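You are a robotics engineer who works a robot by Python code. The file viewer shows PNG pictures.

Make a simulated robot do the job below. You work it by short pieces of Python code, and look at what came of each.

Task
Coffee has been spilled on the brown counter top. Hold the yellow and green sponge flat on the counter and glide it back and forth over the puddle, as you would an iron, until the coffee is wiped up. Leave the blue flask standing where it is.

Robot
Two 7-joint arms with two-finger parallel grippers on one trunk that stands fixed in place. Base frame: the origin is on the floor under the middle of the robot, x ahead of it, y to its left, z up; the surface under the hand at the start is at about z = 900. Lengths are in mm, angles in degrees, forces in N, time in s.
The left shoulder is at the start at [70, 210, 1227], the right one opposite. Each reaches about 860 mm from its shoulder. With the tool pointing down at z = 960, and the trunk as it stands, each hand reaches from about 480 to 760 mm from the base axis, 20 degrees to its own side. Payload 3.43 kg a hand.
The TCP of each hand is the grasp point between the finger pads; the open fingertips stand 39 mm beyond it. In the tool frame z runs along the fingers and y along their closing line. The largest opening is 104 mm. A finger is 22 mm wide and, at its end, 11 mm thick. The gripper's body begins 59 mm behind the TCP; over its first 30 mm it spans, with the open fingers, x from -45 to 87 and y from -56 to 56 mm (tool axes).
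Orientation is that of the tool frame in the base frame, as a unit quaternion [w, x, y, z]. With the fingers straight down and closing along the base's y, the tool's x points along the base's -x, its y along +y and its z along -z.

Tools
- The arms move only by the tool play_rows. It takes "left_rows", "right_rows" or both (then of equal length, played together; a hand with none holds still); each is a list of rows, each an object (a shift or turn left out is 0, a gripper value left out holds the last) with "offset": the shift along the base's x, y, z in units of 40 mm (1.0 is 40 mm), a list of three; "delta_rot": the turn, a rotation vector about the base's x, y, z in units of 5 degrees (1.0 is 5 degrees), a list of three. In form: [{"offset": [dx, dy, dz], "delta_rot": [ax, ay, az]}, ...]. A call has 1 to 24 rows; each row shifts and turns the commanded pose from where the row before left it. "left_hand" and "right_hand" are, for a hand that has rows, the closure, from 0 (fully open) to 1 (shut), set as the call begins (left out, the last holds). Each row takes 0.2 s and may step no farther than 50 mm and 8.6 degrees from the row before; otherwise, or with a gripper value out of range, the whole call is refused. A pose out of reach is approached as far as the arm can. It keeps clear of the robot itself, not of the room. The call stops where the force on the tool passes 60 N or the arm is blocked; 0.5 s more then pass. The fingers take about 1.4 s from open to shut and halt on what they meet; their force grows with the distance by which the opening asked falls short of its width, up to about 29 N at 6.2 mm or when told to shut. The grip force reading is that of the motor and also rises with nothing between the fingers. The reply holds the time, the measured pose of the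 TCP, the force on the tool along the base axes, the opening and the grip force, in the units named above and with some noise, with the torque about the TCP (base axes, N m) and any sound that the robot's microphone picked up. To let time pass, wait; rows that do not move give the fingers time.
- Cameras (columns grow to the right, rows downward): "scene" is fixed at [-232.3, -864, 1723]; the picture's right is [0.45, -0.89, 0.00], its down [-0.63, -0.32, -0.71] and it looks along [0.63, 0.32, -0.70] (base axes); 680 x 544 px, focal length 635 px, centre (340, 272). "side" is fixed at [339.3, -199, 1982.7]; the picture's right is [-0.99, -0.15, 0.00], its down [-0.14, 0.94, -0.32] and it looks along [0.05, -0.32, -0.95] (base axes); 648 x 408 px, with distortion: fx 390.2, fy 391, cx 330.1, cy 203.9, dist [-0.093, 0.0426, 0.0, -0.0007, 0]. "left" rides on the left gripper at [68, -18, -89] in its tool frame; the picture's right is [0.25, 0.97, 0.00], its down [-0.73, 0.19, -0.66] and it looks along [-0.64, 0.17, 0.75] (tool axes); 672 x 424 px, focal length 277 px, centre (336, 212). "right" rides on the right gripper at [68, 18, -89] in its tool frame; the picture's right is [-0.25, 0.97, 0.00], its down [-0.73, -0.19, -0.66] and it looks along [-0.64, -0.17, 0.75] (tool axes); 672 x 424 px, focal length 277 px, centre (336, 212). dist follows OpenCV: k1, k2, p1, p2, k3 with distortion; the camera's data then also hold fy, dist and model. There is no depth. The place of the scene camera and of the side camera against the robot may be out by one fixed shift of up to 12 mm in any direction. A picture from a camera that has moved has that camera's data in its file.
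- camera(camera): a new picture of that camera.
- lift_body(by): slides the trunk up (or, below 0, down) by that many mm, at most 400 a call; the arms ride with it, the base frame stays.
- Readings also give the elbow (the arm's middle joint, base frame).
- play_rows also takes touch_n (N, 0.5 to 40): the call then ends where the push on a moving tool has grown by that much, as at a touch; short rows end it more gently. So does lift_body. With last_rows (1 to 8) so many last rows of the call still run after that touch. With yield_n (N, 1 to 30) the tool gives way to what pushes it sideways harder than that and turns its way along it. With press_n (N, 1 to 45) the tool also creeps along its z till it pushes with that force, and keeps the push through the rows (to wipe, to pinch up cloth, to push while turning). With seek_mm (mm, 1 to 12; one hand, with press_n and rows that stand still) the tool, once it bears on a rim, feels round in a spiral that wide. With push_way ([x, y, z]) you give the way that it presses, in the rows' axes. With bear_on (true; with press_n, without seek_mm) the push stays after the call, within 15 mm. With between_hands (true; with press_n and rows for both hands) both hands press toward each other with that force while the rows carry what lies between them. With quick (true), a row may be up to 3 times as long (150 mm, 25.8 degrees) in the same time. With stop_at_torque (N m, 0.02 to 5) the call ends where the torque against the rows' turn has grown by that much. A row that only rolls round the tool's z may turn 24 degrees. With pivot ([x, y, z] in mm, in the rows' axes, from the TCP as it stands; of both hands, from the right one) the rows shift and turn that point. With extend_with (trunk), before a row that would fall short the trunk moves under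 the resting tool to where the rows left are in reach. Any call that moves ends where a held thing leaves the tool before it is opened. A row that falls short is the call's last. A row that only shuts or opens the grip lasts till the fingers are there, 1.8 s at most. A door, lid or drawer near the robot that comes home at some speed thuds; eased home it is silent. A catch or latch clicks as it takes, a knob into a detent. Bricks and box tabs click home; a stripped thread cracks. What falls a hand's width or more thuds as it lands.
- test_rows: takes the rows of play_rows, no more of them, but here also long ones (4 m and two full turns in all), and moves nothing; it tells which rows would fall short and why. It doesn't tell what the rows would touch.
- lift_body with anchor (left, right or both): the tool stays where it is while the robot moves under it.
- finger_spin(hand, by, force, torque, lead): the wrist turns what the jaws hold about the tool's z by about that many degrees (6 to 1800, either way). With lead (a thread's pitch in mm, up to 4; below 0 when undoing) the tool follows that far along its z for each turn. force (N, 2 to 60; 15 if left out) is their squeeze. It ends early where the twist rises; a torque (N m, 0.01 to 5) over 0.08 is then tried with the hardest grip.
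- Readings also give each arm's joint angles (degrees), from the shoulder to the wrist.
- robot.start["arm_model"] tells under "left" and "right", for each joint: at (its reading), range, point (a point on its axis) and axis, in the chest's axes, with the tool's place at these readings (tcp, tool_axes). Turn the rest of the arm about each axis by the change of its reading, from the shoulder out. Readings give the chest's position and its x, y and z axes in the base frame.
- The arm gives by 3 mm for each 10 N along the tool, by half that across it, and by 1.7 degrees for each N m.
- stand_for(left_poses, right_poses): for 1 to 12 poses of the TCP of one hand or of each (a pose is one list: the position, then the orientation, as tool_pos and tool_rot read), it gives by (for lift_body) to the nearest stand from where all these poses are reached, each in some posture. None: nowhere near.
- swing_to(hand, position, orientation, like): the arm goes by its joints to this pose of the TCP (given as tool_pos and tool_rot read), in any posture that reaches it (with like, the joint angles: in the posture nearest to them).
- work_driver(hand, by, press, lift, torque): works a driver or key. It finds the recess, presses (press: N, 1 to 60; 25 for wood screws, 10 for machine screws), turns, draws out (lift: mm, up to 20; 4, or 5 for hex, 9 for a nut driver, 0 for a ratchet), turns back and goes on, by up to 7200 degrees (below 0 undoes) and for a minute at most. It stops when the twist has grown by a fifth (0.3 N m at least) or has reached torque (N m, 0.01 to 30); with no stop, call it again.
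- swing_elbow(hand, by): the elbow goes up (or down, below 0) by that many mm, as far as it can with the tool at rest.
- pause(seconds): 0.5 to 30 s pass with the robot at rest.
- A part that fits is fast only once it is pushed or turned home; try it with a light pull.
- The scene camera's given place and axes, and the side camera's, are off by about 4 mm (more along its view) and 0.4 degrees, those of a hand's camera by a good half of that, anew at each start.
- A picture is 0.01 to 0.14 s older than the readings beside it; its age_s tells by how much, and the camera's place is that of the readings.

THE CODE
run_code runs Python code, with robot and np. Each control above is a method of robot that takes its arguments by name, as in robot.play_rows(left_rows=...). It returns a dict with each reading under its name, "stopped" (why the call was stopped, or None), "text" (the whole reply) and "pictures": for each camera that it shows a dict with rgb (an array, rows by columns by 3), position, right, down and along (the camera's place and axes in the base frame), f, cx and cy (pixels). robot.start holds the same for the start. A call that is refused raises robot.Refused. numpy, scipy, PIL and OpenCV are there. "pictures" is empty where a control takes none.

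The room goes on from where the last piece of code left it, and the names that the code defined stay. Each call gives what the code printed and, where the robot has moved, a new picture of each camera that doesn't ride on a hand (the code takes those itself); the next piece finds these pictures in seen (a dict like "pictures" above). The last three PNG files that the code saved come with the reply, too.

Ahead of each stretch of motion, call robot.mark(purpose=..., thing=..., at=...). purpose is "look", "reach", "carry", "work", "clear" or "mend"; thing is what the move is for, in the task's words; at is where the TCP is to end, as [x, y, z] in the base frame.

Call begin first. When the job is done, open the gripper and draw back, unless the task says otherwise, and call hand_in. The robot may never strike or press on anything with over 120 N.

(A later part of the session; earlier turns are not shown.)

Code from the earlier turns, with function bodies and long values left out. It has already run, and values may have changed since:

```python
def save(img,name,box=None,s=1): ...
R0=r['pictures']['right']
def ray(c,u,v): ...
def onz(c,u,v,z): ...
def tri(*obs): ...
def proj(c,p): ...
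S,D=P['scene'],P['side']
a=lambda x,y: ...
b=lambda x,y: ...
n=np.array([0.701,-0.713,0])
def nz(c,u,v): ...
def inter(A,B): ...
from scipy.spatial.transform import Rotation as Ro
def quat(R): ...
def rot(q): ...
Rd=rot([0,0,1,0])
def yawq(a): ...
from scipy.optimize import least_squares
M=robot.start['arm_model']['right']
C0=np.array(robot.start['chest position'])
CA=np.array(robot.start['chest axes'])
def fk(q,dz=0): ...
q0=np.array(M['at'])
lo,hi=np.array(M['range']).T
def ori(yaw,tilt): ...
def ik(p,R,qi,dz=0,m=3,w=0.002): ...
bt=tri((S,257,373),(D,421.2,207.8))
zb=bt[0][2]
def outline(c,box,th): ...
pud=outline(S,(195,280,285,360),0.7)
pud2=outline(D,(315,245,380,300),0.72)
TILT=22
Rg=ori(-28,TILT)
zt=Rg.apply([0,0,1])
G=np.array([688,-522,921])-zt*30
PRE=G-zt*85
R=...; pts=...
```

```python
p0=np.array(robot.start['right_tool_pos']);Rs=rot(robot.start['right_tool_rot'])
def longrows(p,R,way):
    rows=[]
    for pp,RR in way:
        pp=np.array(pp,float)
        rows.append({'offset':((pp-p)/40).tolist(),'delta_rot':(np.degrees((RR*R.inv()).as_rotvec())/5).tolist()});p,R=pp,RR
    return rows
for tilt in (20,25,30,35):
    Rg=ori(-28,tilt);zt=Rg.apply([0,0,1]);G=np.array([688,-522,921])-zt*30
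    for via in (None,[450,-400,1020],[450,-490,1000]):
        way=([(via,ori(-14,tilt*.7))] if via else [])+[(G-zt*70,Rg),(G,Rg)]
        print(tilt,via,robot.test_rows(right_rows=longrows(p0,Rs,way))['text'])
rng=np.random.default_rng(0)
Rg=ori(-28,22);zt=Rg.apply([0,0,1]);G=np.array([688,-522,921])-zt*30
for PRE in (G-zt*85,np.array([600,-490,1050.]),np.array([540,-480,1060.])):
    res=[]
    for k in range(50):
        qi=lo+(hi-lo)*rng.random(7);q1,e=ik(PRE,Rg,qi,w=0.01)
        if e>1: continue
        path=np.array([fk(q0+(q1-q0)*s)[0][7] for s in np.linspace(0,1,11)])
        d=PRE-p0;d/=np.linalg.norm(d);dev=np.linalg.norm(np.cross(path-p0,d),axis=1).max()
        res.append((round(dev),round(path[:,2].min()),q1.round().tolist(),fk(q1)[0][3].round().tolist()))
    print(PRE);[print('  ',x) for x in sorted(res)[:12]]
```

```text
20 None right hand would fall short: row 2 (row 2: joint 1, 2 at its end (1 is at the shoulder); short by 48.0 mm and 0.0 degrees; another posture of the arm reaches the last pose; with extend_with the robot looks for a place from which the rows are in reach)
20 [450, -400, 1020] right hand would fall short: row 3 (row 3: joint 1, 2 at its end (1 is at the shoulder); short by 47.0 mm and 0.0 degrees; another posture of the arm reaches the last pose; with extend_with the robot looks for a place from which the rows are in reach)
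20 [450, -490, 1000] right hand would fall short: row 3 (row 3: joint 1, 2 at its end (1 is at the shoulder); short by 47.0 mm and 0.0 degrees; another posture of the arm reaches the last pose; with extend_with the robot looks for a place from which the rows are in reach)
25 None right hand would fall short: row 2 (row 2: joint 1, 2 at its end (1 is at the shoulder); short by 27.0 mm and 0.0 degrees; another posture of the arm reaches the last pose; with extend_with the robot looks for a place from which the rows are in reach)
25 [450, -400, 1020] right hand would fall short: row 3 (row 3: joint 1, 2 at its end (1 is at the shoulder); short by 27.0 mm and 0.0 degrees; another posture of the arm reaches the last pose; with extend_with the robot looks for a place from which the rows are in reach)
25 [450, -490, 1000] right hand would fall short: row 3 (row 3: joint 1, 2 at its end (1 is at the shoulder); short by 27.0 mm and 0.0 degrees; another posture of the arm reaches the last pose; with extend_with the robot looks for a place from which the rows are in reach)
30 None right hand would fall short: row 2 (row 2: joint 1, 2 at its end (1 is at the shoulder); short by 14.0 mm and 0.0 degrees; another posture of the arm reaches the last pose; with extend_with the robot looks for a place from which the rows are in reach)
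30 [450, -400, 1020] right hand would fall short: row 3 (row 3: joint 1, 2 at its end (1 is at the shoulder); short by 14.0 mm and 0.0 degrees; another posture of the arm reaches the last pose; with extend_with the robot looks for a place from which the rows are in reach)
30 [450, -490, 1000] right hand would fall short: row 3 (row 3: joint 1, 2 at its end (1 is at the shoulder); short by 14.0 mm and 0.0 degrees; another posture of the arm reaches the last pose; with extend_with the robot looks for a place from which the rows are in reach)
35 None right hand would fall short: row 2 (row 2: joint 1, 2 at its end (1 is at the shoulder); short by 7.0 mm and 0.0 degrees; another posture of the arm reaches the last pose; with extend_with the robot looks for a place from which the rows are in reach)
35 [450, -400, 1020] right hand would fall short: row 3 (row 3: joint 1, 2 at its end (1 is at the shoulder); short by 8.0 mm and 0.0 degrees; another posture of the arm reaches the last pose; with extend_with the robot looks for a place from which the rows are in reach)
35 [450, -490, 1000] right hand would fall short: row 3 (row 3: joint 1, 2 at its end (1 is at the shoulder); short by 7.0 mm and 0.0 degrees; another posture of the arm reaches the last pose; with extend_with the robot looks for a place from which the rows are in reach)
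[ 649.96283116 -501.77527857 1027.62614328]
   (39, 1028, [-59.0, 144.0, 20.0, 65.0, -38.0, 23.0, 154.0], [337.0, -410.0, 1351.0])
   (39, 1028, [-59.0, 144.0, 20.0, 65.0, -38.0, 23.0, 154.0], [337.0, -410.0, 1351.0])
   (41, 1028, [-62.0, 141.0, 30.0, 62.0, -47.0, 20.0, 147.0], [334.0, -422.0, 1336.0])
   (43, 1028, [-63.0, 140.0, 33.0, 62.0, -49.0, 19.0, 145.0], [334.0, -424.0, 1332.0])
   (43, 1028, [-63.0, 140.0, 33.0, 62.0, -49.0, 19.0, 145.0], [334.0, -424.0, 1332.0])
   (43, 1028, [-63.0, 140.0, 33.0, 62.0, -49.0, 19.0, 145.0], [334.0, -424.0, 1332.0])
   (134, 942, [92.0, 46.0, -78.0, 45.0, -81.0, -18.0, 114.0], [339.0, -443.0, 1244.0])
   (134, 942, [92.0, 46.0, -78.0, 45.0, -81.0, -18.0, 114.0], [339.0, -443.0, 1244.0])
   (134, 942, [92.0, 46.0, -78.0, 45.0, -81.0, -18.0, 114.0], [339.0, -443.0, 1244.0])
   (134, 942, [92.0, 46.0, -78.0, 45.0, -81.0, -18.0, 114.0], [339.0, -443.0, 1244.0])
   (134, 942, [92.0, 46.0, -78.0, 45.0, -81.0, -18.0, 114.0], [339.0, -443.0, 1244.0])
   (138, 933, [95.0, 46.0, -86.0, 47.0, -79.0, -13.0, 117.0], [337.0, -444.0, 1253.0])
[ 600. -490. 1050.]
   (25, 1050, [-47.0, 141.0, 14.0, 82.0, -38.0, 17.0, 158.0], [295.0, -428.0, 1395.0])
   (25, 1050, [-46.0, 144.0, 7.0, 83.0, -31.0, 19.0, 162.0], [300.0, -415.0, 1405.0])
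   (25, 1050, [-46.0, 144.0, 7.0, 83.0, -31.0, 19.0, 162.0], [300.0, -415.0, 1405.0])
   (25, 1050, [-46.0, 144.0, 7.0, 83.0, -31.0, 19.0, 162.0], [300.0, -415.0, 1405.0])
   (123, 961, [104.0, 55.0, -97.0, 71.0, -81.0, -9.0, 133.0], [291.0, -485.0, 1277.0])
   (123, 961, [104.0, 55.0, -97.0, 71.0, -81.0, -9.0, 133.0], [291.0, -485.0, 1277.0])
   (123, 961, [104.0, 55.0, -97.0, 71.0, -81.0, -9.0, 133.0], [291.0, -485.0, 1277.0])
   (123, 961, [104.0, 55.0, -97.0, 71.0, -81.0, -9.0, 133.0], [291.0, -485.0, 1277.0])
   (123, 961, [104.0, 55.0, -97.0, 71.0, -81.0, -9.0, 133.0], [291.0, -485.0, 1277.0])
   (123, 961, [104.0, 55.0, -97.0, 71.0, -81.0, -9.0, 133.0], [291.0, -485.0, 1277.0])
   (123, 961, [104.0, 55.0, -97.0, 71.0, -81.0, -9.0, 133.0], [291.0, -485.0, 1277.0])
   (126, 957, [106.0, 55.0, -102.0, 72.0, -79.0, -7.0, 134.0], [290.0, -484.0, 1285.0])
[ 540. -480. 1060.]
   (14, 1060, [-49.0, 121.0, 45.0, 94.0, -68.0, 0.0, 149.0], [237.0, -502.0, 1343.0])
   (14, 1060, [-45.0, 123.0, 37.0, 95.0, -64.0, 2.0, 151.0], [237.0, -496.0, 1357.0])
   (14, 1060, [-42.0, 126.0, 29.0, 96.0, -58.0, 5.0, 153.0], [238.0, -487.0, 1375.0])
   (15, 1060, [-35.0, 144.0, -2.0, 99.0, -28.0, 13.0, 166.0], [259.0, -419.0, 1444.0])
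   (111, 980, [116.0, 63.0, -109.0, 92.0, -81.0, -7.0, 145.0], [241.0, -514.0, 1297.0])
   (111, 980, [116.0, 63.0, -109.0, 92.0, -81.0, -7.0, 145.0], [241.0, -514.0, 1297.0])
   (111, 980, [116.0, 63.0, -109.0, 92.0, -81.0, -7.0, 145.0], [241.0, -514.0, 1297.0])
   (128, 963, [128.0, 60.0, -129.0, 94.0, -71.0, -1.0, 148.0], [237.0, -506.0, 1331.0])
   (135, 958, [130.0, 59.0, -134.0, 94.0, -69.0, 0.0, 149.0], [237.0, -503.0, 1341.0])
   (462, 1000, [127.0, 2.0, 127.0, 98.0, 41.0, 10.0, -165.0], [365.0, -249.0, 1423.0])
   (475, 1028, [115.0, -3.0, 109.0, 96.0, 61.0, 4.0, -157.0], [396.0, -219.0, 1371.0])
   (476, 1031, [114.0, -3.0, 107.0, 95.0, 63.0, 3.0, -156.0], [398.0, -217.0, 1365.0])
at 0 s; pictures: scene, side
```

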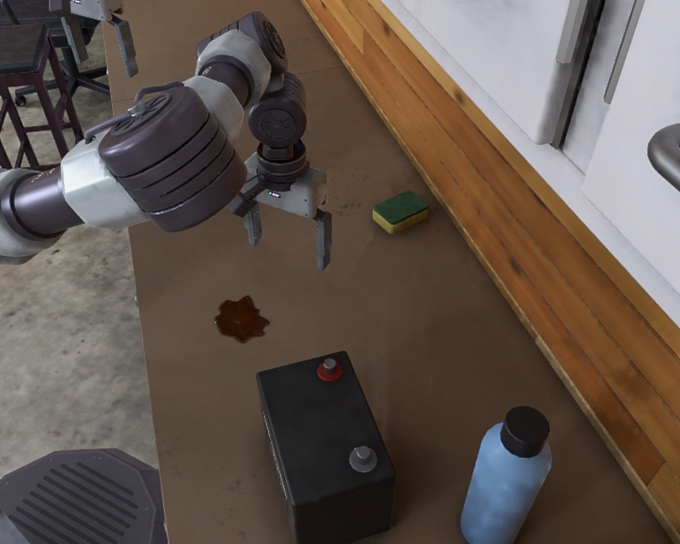

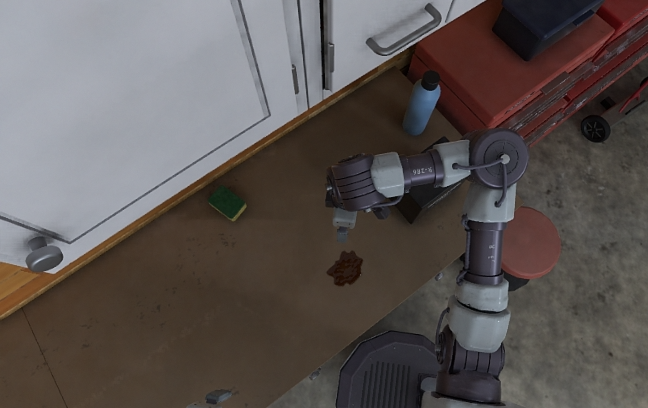

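```python
for tilt in (16,20,24):
    Rg=ori(-28,tilt);zt=Rg.apply([0,0,1]);G=np.array([692,-524,921])-zt*30
    for dz in (70,100,130):
        u=np.array([0,0,dz])
        print(tilt,dz,robot.test_rows(right_rows=longrows(p0,Rs,[(G-zt*70+u,Rg),(G+u,Rg)]))['text'][:130], ik(G,Rg,np.array([-60,140,30,60,-45,20,147.]),-dz,m=1)[1].round(1))
for tilt in (20,24):
  for yaw in (-28,0,20,45):
    for dz in (0,60):
        Rw=ori(yaw,tilt);W=np.array([327,-388,921-dz])-Rw.apply([0,0,30]);e1=np.array([np.cos(np.radians(yaw)),np.sin(np.radians(yaw)),0]);e2=np.cross([0,0,1],e1)
        way=[(W+[0,0,50],Rw)]+[(W+e1*i*55+e2*j*35,Rw) for i,j in [(1,1),(-1,1),(-1,-1),(1,-1)]]
        q,e=ik(W+[0,0,dz],Rw,q0,dz,w=0.01)
        print(tilt,yaw,dz,robot.test_rows(right_rows=longrows(p0,Rs,way))['text'][:150],q.round(),round(e))
```

```text
16 70 right hand would fall short: row 1, 2 (row 1: joint 1, 2 at its end (1 is at the shoulder); short by 24.0 mm and 2.0 degrees; anot 21.4
16 100 right hand would fall short: row 1, 2 (row 1: joint 2 at its end (1 is at the shoulder); short by 35.0 mm and 3.0 degrees; another 18.7
16 130 right hand would fall short: row 1, 2 (row 1: joint 2 at its end (1 is at the shoulder); short by 47.0 mm and 4.0 degrees; another 19.4
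20 70 right hand would fall short: row 2 (row 2: joint 1, 2 at its end (1 is at the shoulder); short by 25.0 mm and 0.0 degrees; another 12.5
20 100 right hand would fall short: row 1, 2 (row 1: joint 2 at its end (1 is at the shoulder); short by 3.0 mm and 0.0 degrees; another  9.2
20 130 right hand would fall short: row 1, 2 (row 1: joint 2 at its end (1 is at the shoulder); short by 15.0 mm and 1.0 degrees; another 9.4
24 70 every row is in reach 4.0
24 100 every row is in reach 0.0
24 130 every row is in reach 0.0
20 -28 0 right hand would fall short: row 1, 2, 3, 4, 5 (row 1: joint 4 at its end (1 is at the shoulder); short by 39.0 mm and 9.0 degrees; another posture of [-38. 144. -21. 141.  -8. -25. 169.] 21
20 -28 60 right hand would fall short: row 1, 2, 3, 4 (row 1: joint 4 at its end (1 is at the shoulder); short by 38.0 mm and 6.0 degrees; another posture of th [ 114.   79. -144.  141.  -60.  -39.  169.] 10
20 0 0 right hand would fall short: row 1, 3, 4 (row 1: joint 4 at its end (1 is at the shoulder); short by 18.0 mm and 2.0 degrees; another posture of the a [-29. 135. -31. 141.  -1. -21. 128.] 9
20 0 60 right hand would fall short: row 3, 4 (row 3: joint 4 at its end (1 is at the shoulder); short by 48.0 mm and 0.0 degrees; another posture of the arm  [-12.  94. -15. 139. -52. -32. 128.] 0
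20 20 0 right hand would fall short: row 3 (row 3: joint 4 at its end (1 is at the shoulder); short by 72.0 mm and 0.0 degrees; another posture of the arm rea [  9. 107. -34. 140. -43. -13. 108.] 0
20 20 60 every row is in reach [ -5. 101. -31. 134. -35. -21. 100.] 0
20 45 0 every row is in reach [  9. 108. -34. 133. -41.   0.  80.] 0
20 45 60 every row is in reach [ -5. 102. -31. 128. -35.  -6.  74.] 0
24 -28 0 right hand would fall short: row 1, 2, 3, 4, 5 (row 1: joint 4 at its end (1 is at the shoulder); short by 49.0 mm and 11.0 degrees; another posture o [-39. 144. -22. 141.  -5. -28. 167.] 30
24 -28 60 right hand would fall short: row 1, 2, 3, 4, 5 (row 1: joint 4 at its end (1 is at the shoulder); short by 58.0 mm and 10.0 degrees; another posture o [ 112.   78. -144.  141.  -58.  -44.  169.] 14
24 0 0 right hand would fall short: row 1, 2, 3, 4 (row 1: joint 4 at its end (1 is at the shoulder); short by 33.0 mm and 5.0 degrees; another posture of th [-25. 129. -34. 141.  -0. -23. 122.] 14
24 0 60 right hand would fall short: row 1, 3, 4 (row 1: joint 4 at its end (1 is at the shoulder); short by 9.0 mm and 1.0 degrees; another posture of the ar [ -8.  99. -31. 140. -34. -36. 120.] 0
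24 20 0 right hand would fall short: row 3 (row 3: joint 4 at its end (1 is at the shoulder); short by 82.0 mm and 0.0 degrees; another posture of the arm rea [ 12. 110. -44. 140. -32. -15. 102.] 0
24 20 60 every row is in reach [ -3. 104. -41. 135. -22. -22.  94.] 0
24 45 0 every row is in reach [ 12. 110. -43. 132. -31.   2.  76.] 0
24 45 60 every row is in reach [ -3. 104. -39. 127. -25.  -4.  70.] 0
at 0 s; pictures: scene, side
```

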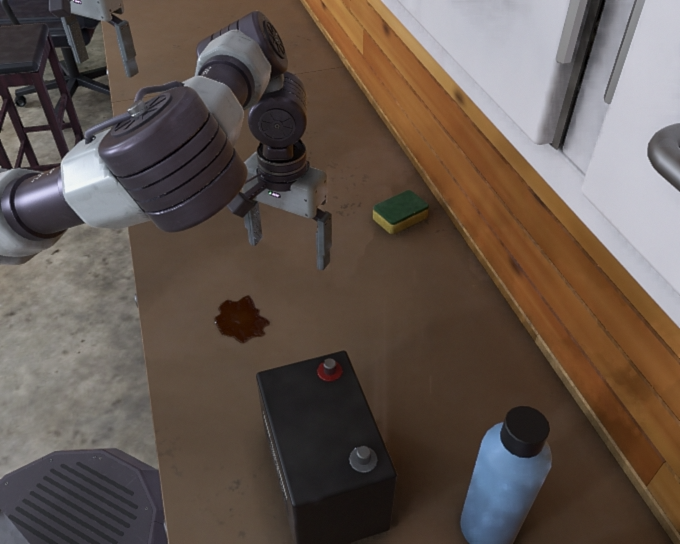

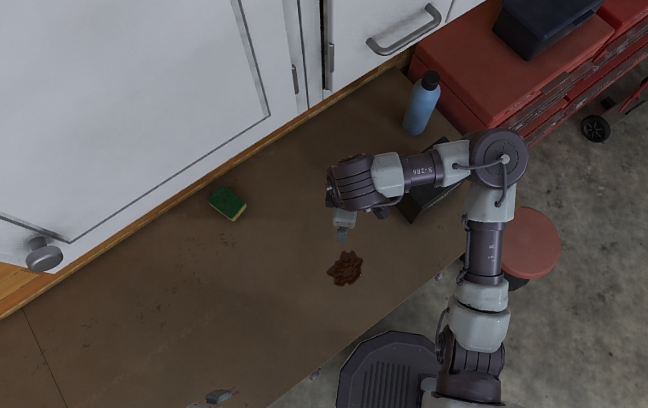

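```python
TILT=25
st=robot.start
def cur(): return np.array(st['right_tool_pos'],float),rot(st['right_tool_rot'])
def show(r):
    global st;st=r
    print({k:r[k] for k in r if k in('stopped','clock','chest position') or k.startswith('right_')})
    ex=[l for l in r['text'].split('\n') if not l.startswith(('left_','right_','chest','clock','trunk'))];print(ex)
def ease(N):
    s=np.arange(1,N+1)/N;return 0.3*s+0.7*(3*s**2-2*s**3)
def line(p,R,p1,R1,N):
    rv=(R1*R.inv()).as_rotvec()
    return [(p+(p1-p)*s,Ro.from_rotvec(rv*s)*R) for s in ease(N)]
Rg=ori(-28,TILT);zt=Rg.apply([0,0,1]);G=np.array([687,-522,921])-zt*30
H=G-zt*55+[0,0,90]
p,R=cur();rows=longrows(p,R,line(p,R,H,Rg,11))
tx=robot.test_rows(right_rows=rows)['text'];print(H,tx)
if 'every row' in tx:
    robot.mark(purpose='reach',thing='yellow and green sponge',at=G.round().tolist())
    show(robot.play_rows(right_rows=rows,right_hand=0))
    R1=robot.camera(camera='right')['pictures']['right'];save(R1['rgb'],'r.png',s=2)
```

```text
[ 655.28226896 -505.13538326 1088.0361619 ] every row is in reach
{'stopped': None, 'clock': 3.5, 'right_tool_pos': [655.4, -503.5, 1091.4], 'right_tool_rot': [0.211, 0.237, 0.947, -0.053], 'right_contact_force': [-0.4, -0.7, 0.8], 'right_wrist_torque': [-0.01, 0.01, -0.04], 'right_gripper_width': 103.9, 'right_finger_force': 0.0, 'right_joint angles': [-53.7, 141.5, 28.1, 65.1, -49.5, 20.1, 146.7], 'right_elbow': [319.1, -416.8, 1373.1], 'chest position': [5.0, -2.2, 1227.3]}
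["right joints allow a turn about the tool's z of: [40.0, -320.0]"]
at 3 s; pictures: scene, side, r.png
```

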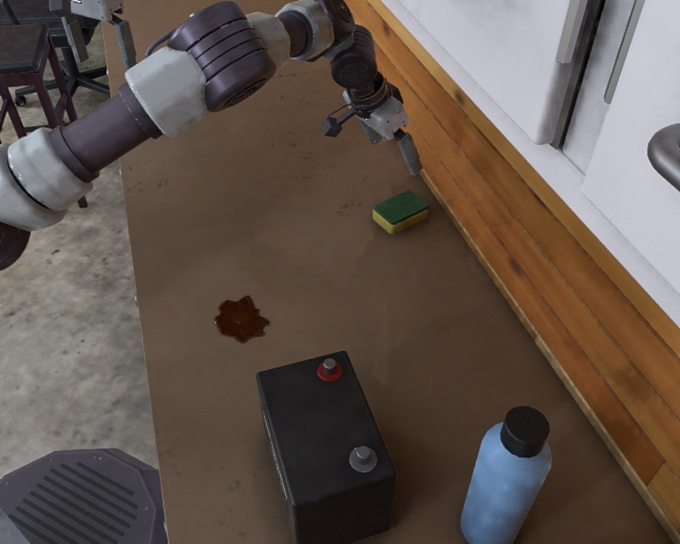

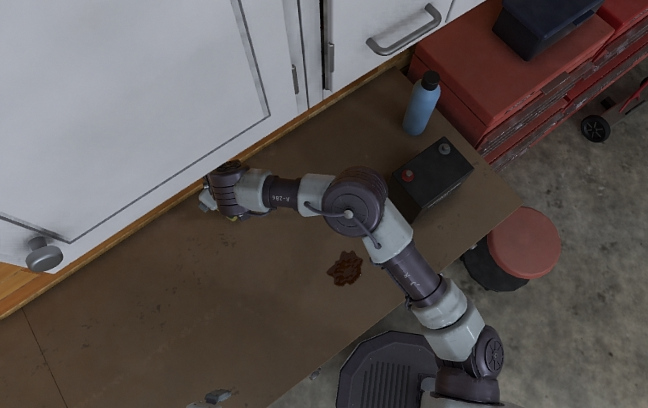

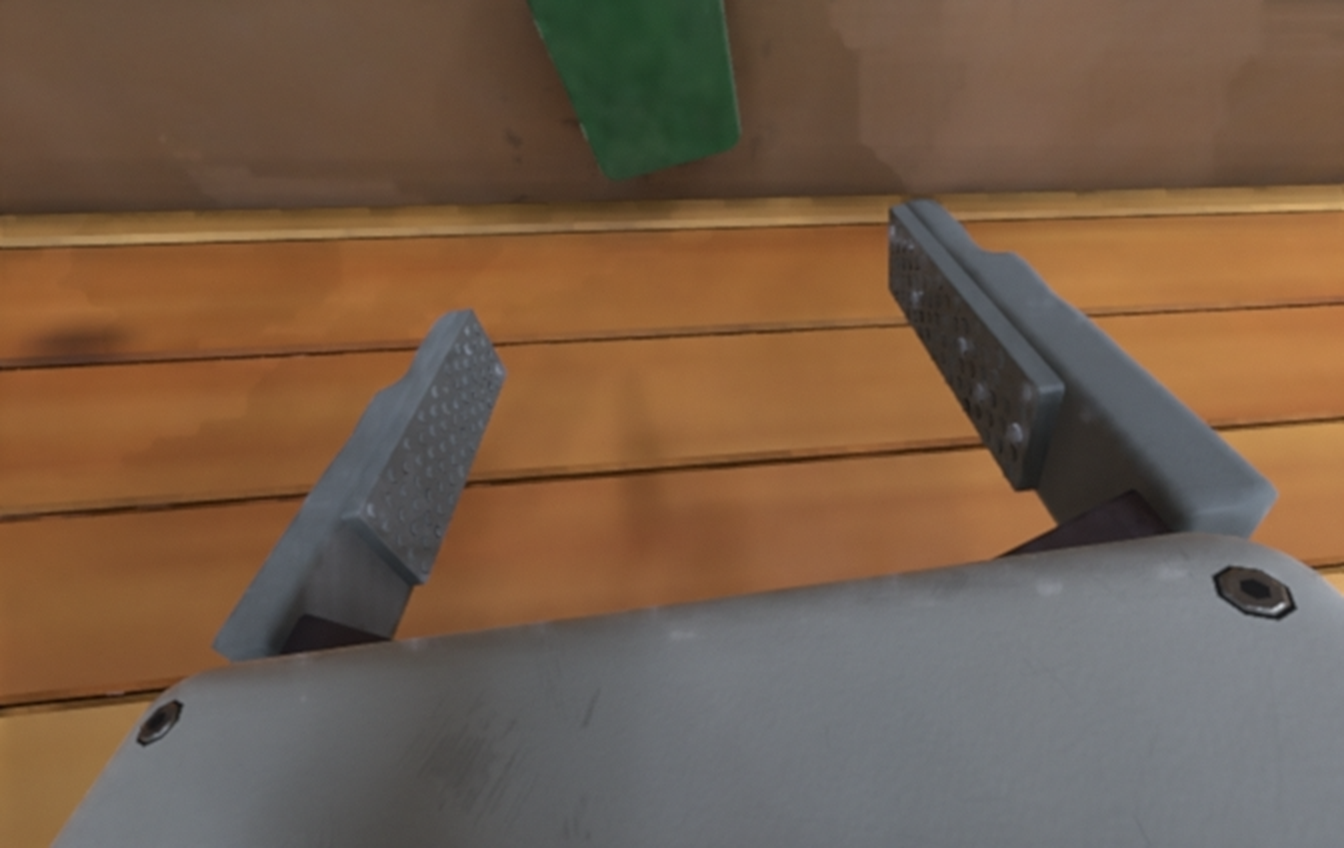

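```python
print([onz(R1,u/2-.5,v/2-.5,931).round() for u,v in [(607,184),(742,146),(528,0),(724,0)]],'wall n',onz(R1,336,101,900)@n)
show(robot.lift_body(by=-92))
R2=robot.camera(camera='right')['pictures']['right'];save(R2['rgb'],'r.png',s=2)
```

```text
[array([ 711., -572.,  931.]), array([ 740., -516.,  931.]), array([ 640., -534.,  931.]), array([ 687., -486.,  931.])] wall n 947.4746233469282
{'stopped': None, 'clock': 5.2, 'right_tool_pos': [653.7, -503.0, 999.5], 'right_tool_rot': [0.211, 0.237, 0.947, -0.053], 'right_contact_force': [-1.1, -0.4, -0.6], 'right_wrist_torque': [-0.01, 0.0, -0.03], 'right_gripper_width': 103.9, 'right_finger_force': 0.0, 'right_joint angles': [-53.5, 141.5, 27.9, 65.4, -49.3, 20.1, 146.9], 'right_elbow': [316.4, -416.4, 1285.0], 'chest position': [5.0, -1.8, 1135.3]}
[]
at 5 s; pictures: scene, side, r.png
```

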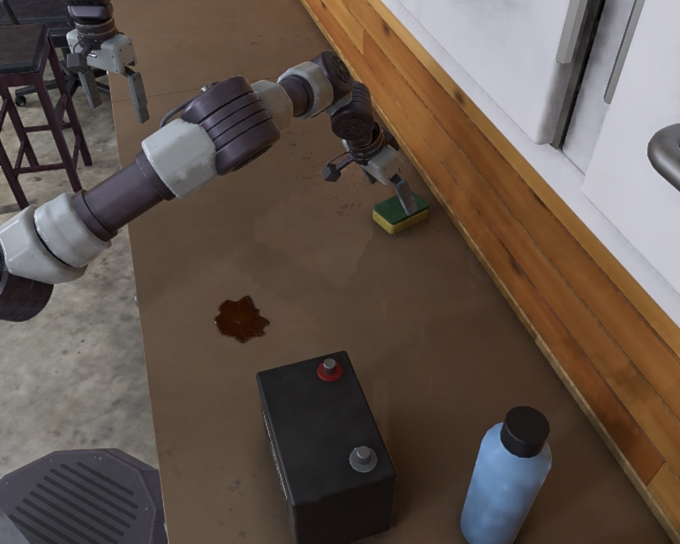

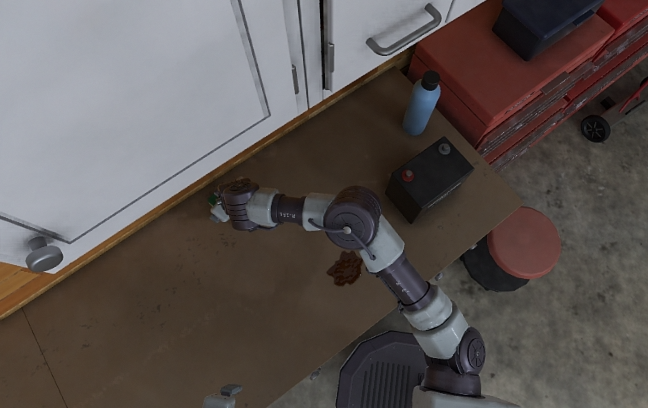

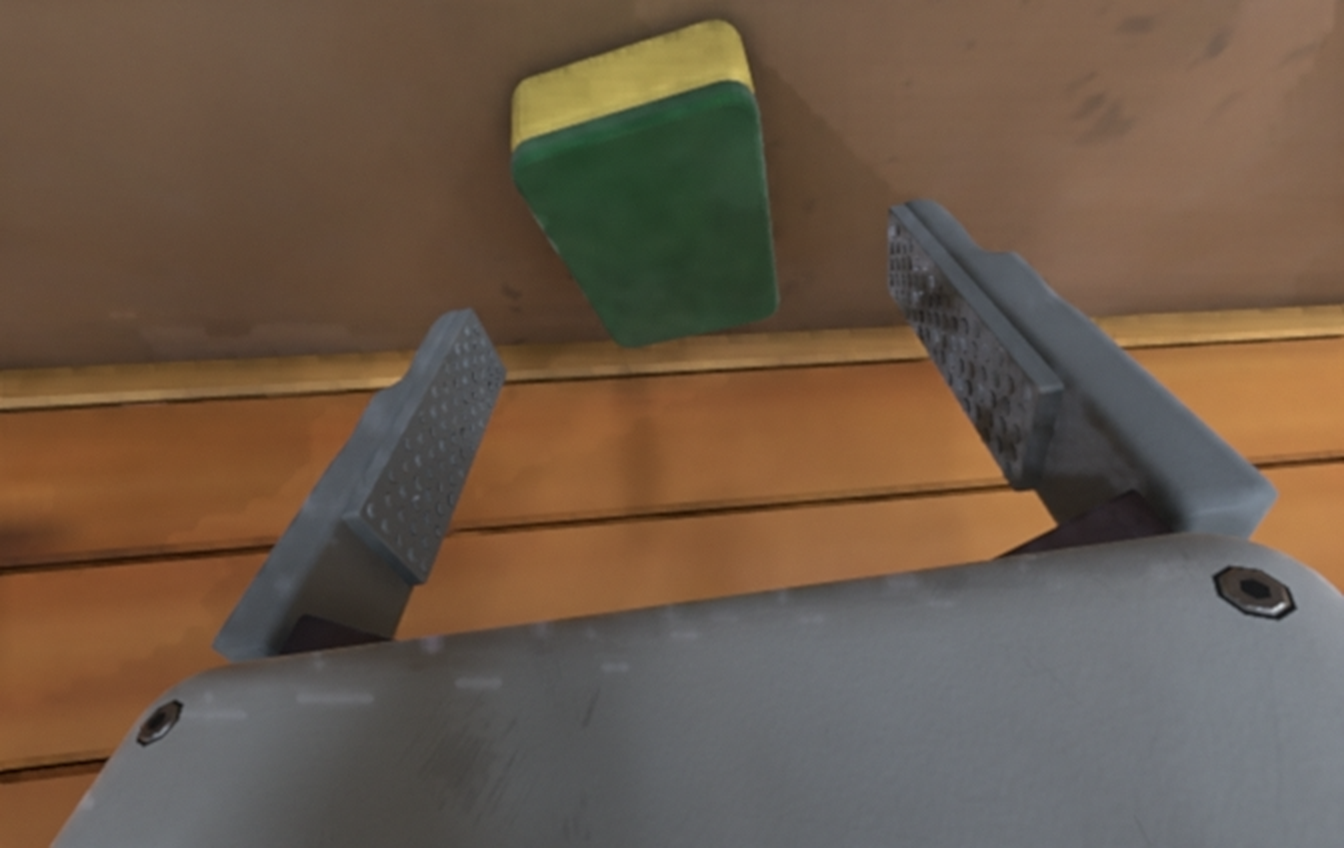

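```python
h=lambda c,u,v,s=2:(c,u/s-.5,v/s-.5)
print(tri(h(R1,607,184),h(R2,620,350)),tri(h(R1,742,146),h(R2,781,314)))
print('near bottom',tri(h(R0,527,384,1.5),h(R2,512,82)),tri(h(R0,581,391,1.5),h(R2,735,12)))
print('near top',tri(h(R0,526,403,1.5),h(R2,505,168)),tri(h(R0,585,409,1.5),h(R2,758,90)))
for z in (928,931,934):
    c=np.array([onz(*h(R2,u,v),z) for u,v in [(505,168),(758,90),(781,314),(620,350)]])
    d=(c[2]+c[3]-c[0]-c[1])/2;w=(c[1]+c[2]-c[0]-c[3])/2
    print(z,c.round().tolist(),c.mean(0).round(1),np.linalg.norm(d).round(1),np.linalg.norm(w).round(1),np.degrees(np.arctan2(d[1],d[0])).round(1),np.degrees(np.arctan2(w[1],w[0])).round(1))
print([onz(*h(R2,u,v),900).round() for u,v in [(512,82),(735,12)]])
p,R=cur()
for x in (-11,11):
  for y in (-52,52): print(x,y,(proj(R2,p+R.apply([x,y,39]))*2+1).round())
```

```text
(array([ 711.2, -572.3,  930.2]), [0.1, 0.1]) (array([ 741. , -515.3,  930.5]), [0.4, 0.4])
near bottom (array([ 632.4, -531.3,  894.4]), [1.6, 1.6]) (array([ 662.7, -474.1,  893.4]), [0.7, 0.7])
near top (array([ 633.6, -535.1,  921.5]), [0.4, 0.4]) (array([ 669.5, -474.6,  915.1]), [0.9, 0.9])
928 [[631.0, -531.0, 928.0], [661.0, -472.0, 928.0], [745.0, -516.0, 928.0], [714.0, -575.0, 928.0]] [ 687.6 -523.5  928. ] 94.2 66.0 -27.9 62.4
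931 [[630.0, -529.0, 931.0], [659.0, -471.0, 931.0], [741.0, -515.0, 931.0], [710.0, -571.0, 931.0]] [ 684.8 -521.5  931. ] 91.9 64.4 -27.9 62.4
934 [[628.0, -526.0, 934.0], [657.0, -471.0, 934.0], [736.0, -513.0, 934.0], [707.0, -568.0, 934.0]] [ 682.1 -519.5  934. ] 89.6 62.8 -27.9 62.4
[array([ 630., -526.,  900.]), array([ 659., -472.,  900.])]
-11 -52 [507. 378.]
-11 52 [880. 295.]
11 -52 [470. 312.]
11 52 [879. 211.]
at 5 s; pictures: none, as the robot has not moved
```

```python
SP=np.array([686,-522,922.]);G=SP-zt*30
p,R=cur();rows=longrows(p,R,line(p,R,G,Rg,5))
tx=robot.test_rows(right_rows=rows)['text'];print(G,tx)
if 'every row' in tx:
    robot.mark(purpose='reach',thing='yellow and green sponge',at=G.round().tolist())
    show(robot.play_rows(right_rows=rows,right_hand=0.15))
    if st['stopped'] is None and np.linalg.norm(cur()[0]-G)<4 and np.linalg.norm(st['right_contact_force'])<5:
        show(robot.play_rows(right_rows=[{'offset':[0,0,0]}],right_hand=0.48))
    R3=robot.camera(camera='right')['pictures']['right'];save(R3['rgb'],'r.png',s=2)
    save(robot.camera(camera='scene')['pictures']['scene']['rgb'],'a.png',(340,150,450,250),8)
```

```text
[ 674.80550669 -516.04778233  949.18923361] every row is in reach
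{'stopped': None, 'clock': 6.7, 'right_tool_pos': [675.4, -514.7, 947.2], 'right_tool_rot': [0.21, 0.237, 0.947, -0.053], 'right_contact_force': [0.3, 0.1, 0.0], 'right_wrist_torque': [0.01, 0.0, 0.02], 'right_gripper_width': 88.0, 'right_finger_force': 0.0, 'right_joint angles': [-63.0, 142.9, 28.5, 57.0, -43.9, 21.3, 146.3], 'right_elbow': [345.9, -410.8, 1245.2], 'chest position': [4.7, -2.6, 1136.3]}
["right joints allow a turn about the tool's z of: [30.0, -320.0]"]
{'stopped': None, 'clock': 7.7, 'right_tool_pos': [675.3, -515.0, 946.9], 'right_tool_rot': [0.21, 0.237, 0.947, -0.052], 'right_contact_force': [-0.1, 0.2, -0.5], 'right_mean force': [0.2, -0.07, -0.03], 'right_wrist_torque': [0.02, -0.06, 0.04], 'right_gripper_width': 55.2, 'right_finger_force': 3.0, 'right_joint angles': [-63.0, 142.9, 28.5, 56.9, -43.9, 21.4, 146.3], 'right_elbow': [345.9, -410.8, 1245.2], 'chest position': [4.7, -2.6, 1136.3]}
["right joints allow a turn about the tool's z of: [30.0, -320.0]"]
at 8 s; pictures: scene, side, r.png, a.png
```

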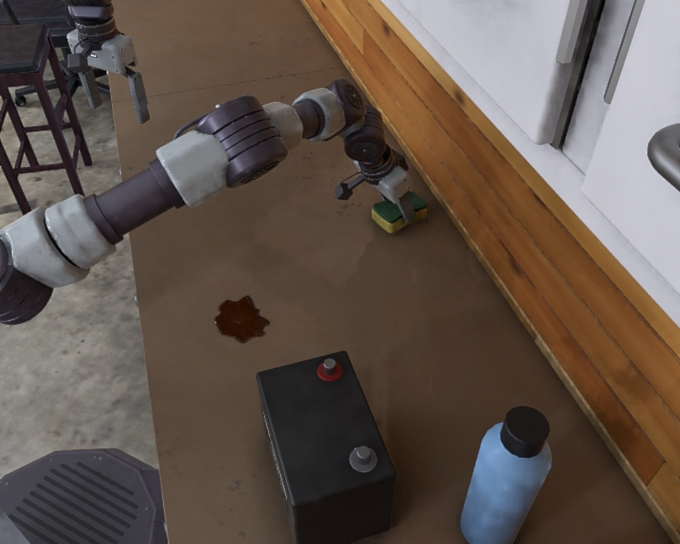

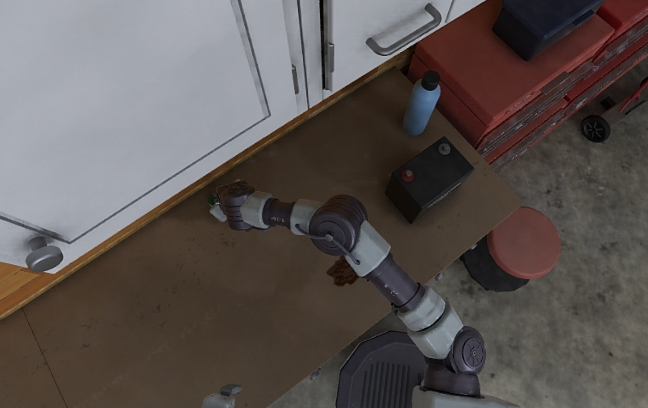

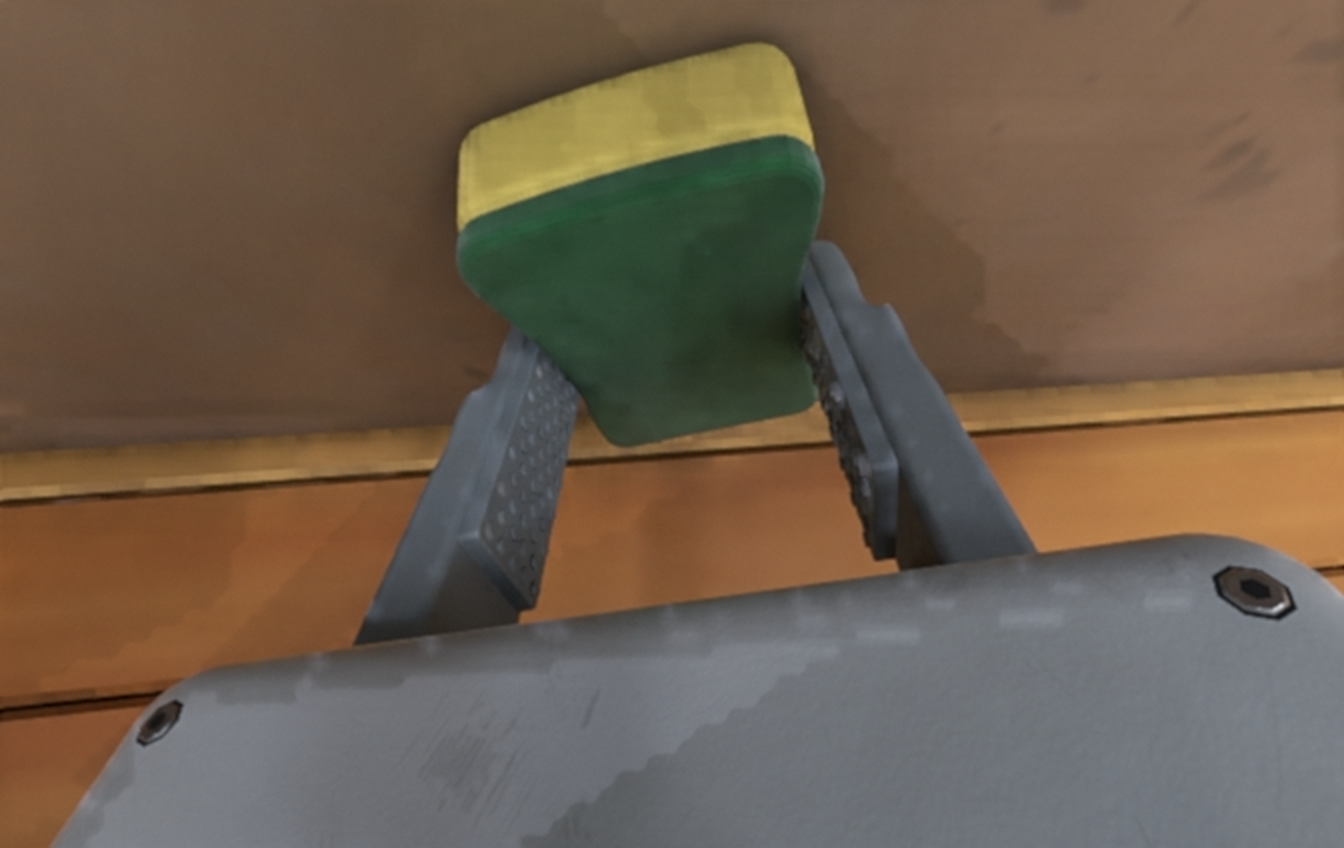

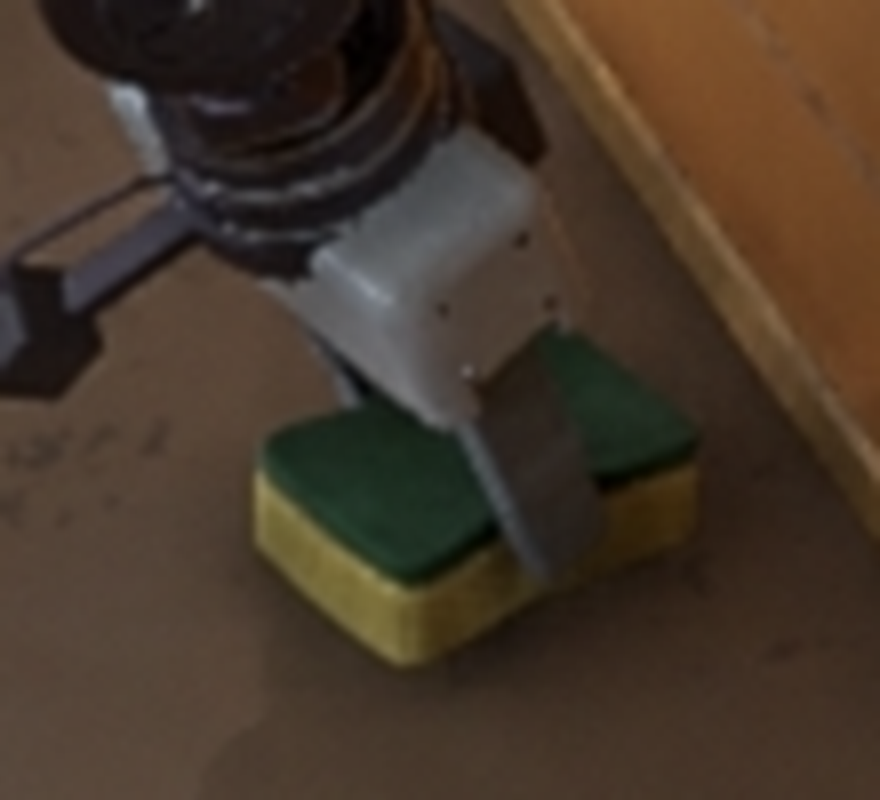

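```python
show(robot.play_rows(right_rows=[{'offset':[0,0,0]}],right_hand=0.62))
GP,GR=cur()
R3=robot.camera(camera='right')['pictures']['right'];save(R3['rgb'],'r.png',s=2)
save(robot.camera(camera='scene')['pictures']['scene']['rgb'],'a.png',(340,150,450,250),8)
for yaw in (25,35,45):
    for dz in (110,150):
        Rw=ori(yaw,TILT);W=np.array([325,-387,921-dz])-Rw.apply([0,0,30]);e1=np.array([np.cos(np.radians(yaw)),np.sin(np.radians(yaw)),0]);e2=np.cross([0,0,1],e1)
        way=[(W+[0,0,50],Rw)]+[(W+e1*i*55+e2*j*35,Rw) for i,j in [(1,1),(-1,1),(-1,-1),(1,-1)]]
        print(yaw,dz,robot.test_rows(right_rows=longrows(GP,GR,way))['text'][:150])
print([onz(*h(R0,u,v,1.5),900).round() for u,v in [(680,99),(572,67),(559,18)]])
print([onz(D,310+u/10-.5,235+v/10-.5,900).round() for u,v in [(165,372),(335,155),(425,152)]])
print([onz(S,200+u/9-.5,280+v/9-.5,900).round() for u,v in [(437,138),(630,392),(585,490)]])
```

```text
{'stopped': None, 'clock': 8.8, 'right_tool_pos': [675.0, -516.3, 947.4], 'right_tool_rot': [0.209, 0.237, 0.947, -0.051], 'right_contact_force': [-0.2, 0.7, -0.3], 'right_mean force': [0.0, -0.13, 0.46], 'right_wrist_torque': [-0.01, 0.02, 0.02], 'right_gripper_width': 40.7, 'right_finger_force': 6.0, 'right_joint angles': [-63.1, 142.9, 28.5, 56.6, -43.9, 21.8, 146.1], 'right_elbow': [344.4, -413.8, 1244.6], 'chest position': [4.6, -2.5, 1136.3]}
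["right joints allow a turn about the tool's z of: [30.0, -320.0]"]
25 110 right hand would fall short: row 3 (row 3: joint 4 at its end (1 is at the shoulder); short by 50.0 mm and 0.0 degrees; another posture of the arm rea
25 150 every row is in reach
35 110 every row is in reach
35 150 every row is in reach
45 110 every row is in reach
45 150 every row is in reach
[array([ 369., -370.,  900.]), array([ 333., -437.,  900.]), array([ 306., -440.,  900.])]
[array([ 376., -369.,  900.]), array([ 338., -436.,  900.]), array([ 313., -441.,  900.])]
[array([ 381., -368.,  900.]), array([ 342., -437.,  900.]), array([ 318., -442.,  900.])]
at 9 s; pictures: scene, side, r.png, a.png
```

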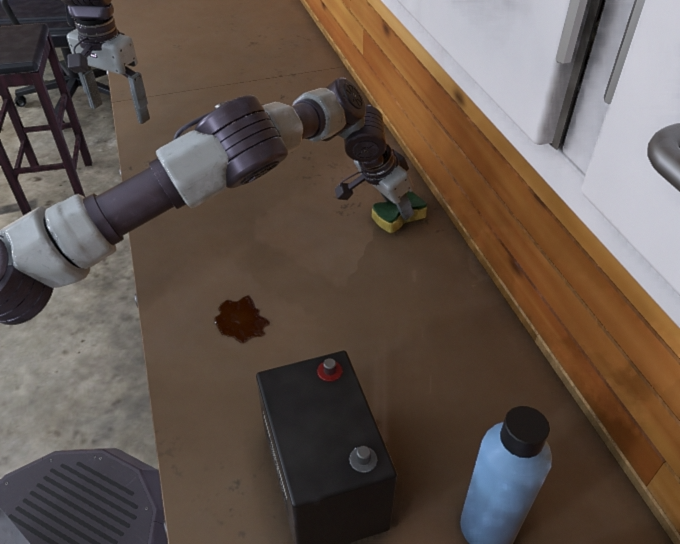

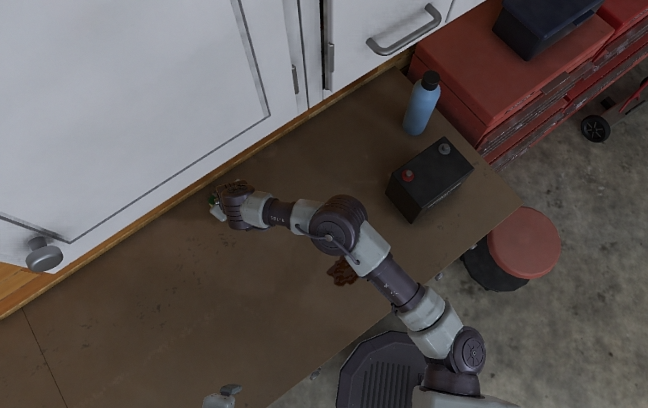

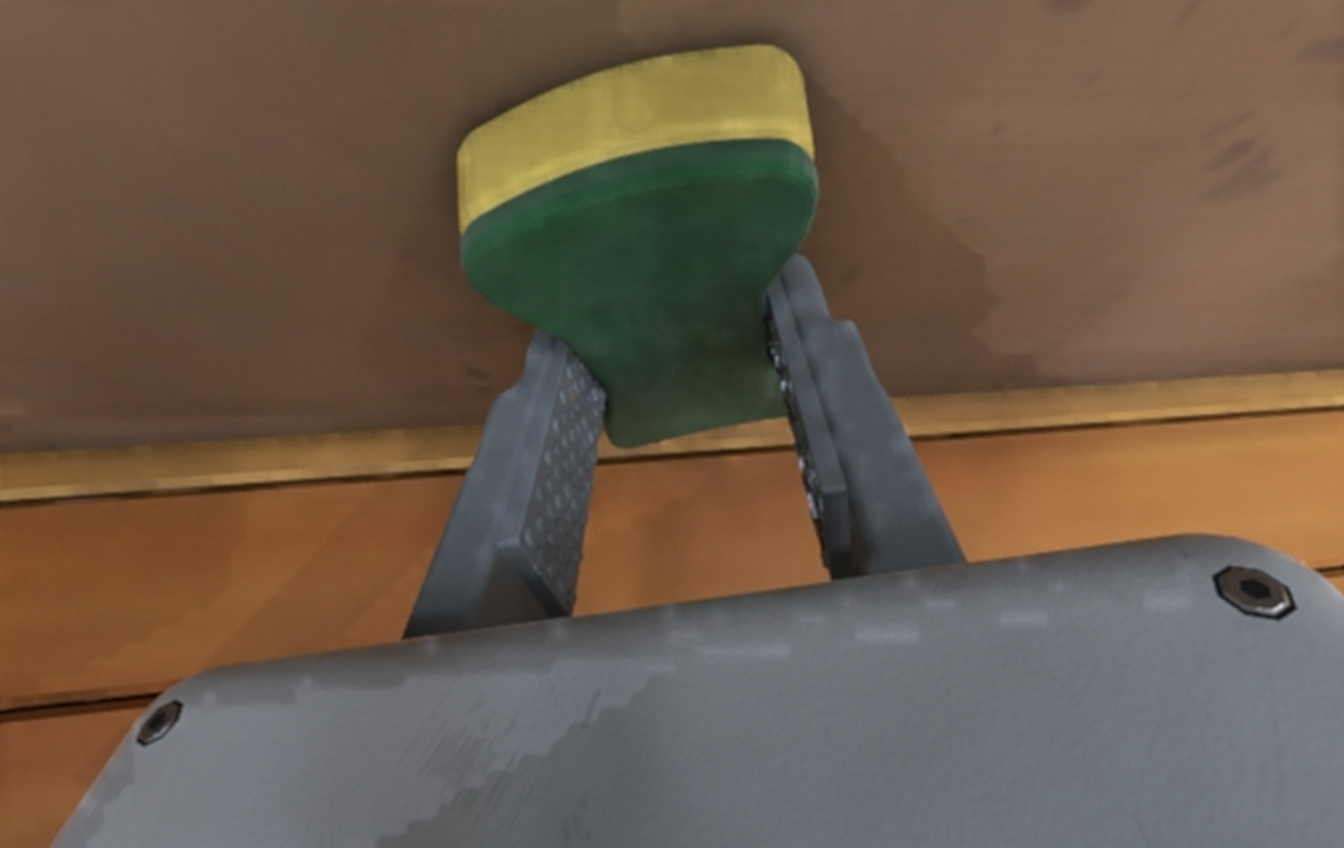

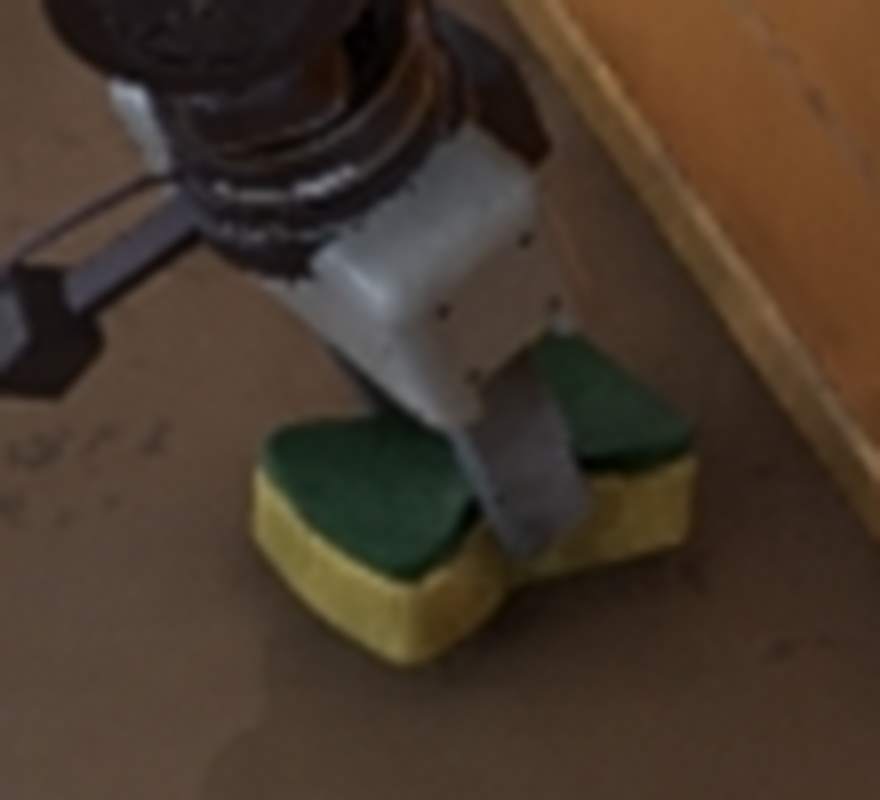

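```python
YAW=35;Rw=ori(YAW,TILT);e1=np.array([np.cos(np.radians(YAW)),np.sin(np.radians(YAW)),0]);e2=np.cross([0,0,1],e1)
pp=pud2+[-3,-1,0];A=np.c_[pp@e1,pp@e2];mid=(A.min(0)+A.max(0))/2;print('half extents',(A.max(0)-A.min(0))/2)
PC=e1*mid[0]+e2*mid[1];print(PC)
def Wp(a,b,z): return PC+e1*(a-12.7)+e2*b+[0,0,z]
T=Wp(100,0,957)
robot.mark(purpose='carry',thing='yellow and green sponge',at=Wp(100,0,946).round().tolist())
show(robot.lift_body(by=130))
p,R=cur()
N=14;rv=(Rw*R.inv()).as_rotvec();c=T+[40,0,60]
way=[((1-s)**2*p+2*s*(1-s)*c+s*s*T,Ro.from_rotvec(rv*s)*R) for s in ease(N)]
rows=longrows(p,R,way)
tx=robot.test_rows(right_rows=rows)['text'];print(T,tx)
if 'every row' in tx and st['stopped'] is None:
    show(robot.play_rows(right_rows=rows))
R4=robot.camera(camera='right')['pictures']['right'];save(R4['rgb'],'r.png',s=2)
```

```text
half extents [53.25082435 46.08808551]
[ 322.16004056 -388.67419451    0.        ]
{'stopped': None, 'clock': 11.0, 'right_tool_pos': [676.3, -515.3, 1075.3], 'right_tool_rot': [0.208, 0.237, 0.948, -0.051], 'right_contact_force': [-0.1, 0.2, -0.8], 'right_wrist_torque': [-0.01, 0.03, -0.02], 'right_gripper_width': 40.7, 'right_finger_force': 5.8, 'right_joint angles': [-63.1, 142.9, 28.7, 56.7, -44.2, 21.6, 146.0], 'right_elbow': [340.3, -415.8, 1369.2], 'chest position': [5.3, -2.5, 1264.1]}
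[]
[ 393.67201403 -338.60097162  957.        ] every row is in reach
{'stopped': None, 'clock': 14.1, 'right_tool_pos': [390.3, -339.6, 957.2], 'right_tool_rot': [0.209, -0.294, 0.93, 0.066], 'right_contact_force': [0.2, 0.3, 1.2], 'right_wrist_torque': [-0.02, 0.01, 0.01], 'right_gripper_width': 40.7, 'right_finger_force': 6.6, 'right_joint angles': [-43.8, 104.4, 17.3, 131.4, -36.8, -13.8, 96.4], 'right_elbow': [158.7, -551.9, 1315.3], 'chest position': [4.3, -2.1, 1264.2]}
["right joints allow a turn about the tool's z of: [70.0, -260.0]"]
at 14 s; pictures: scene, side, r.png
```

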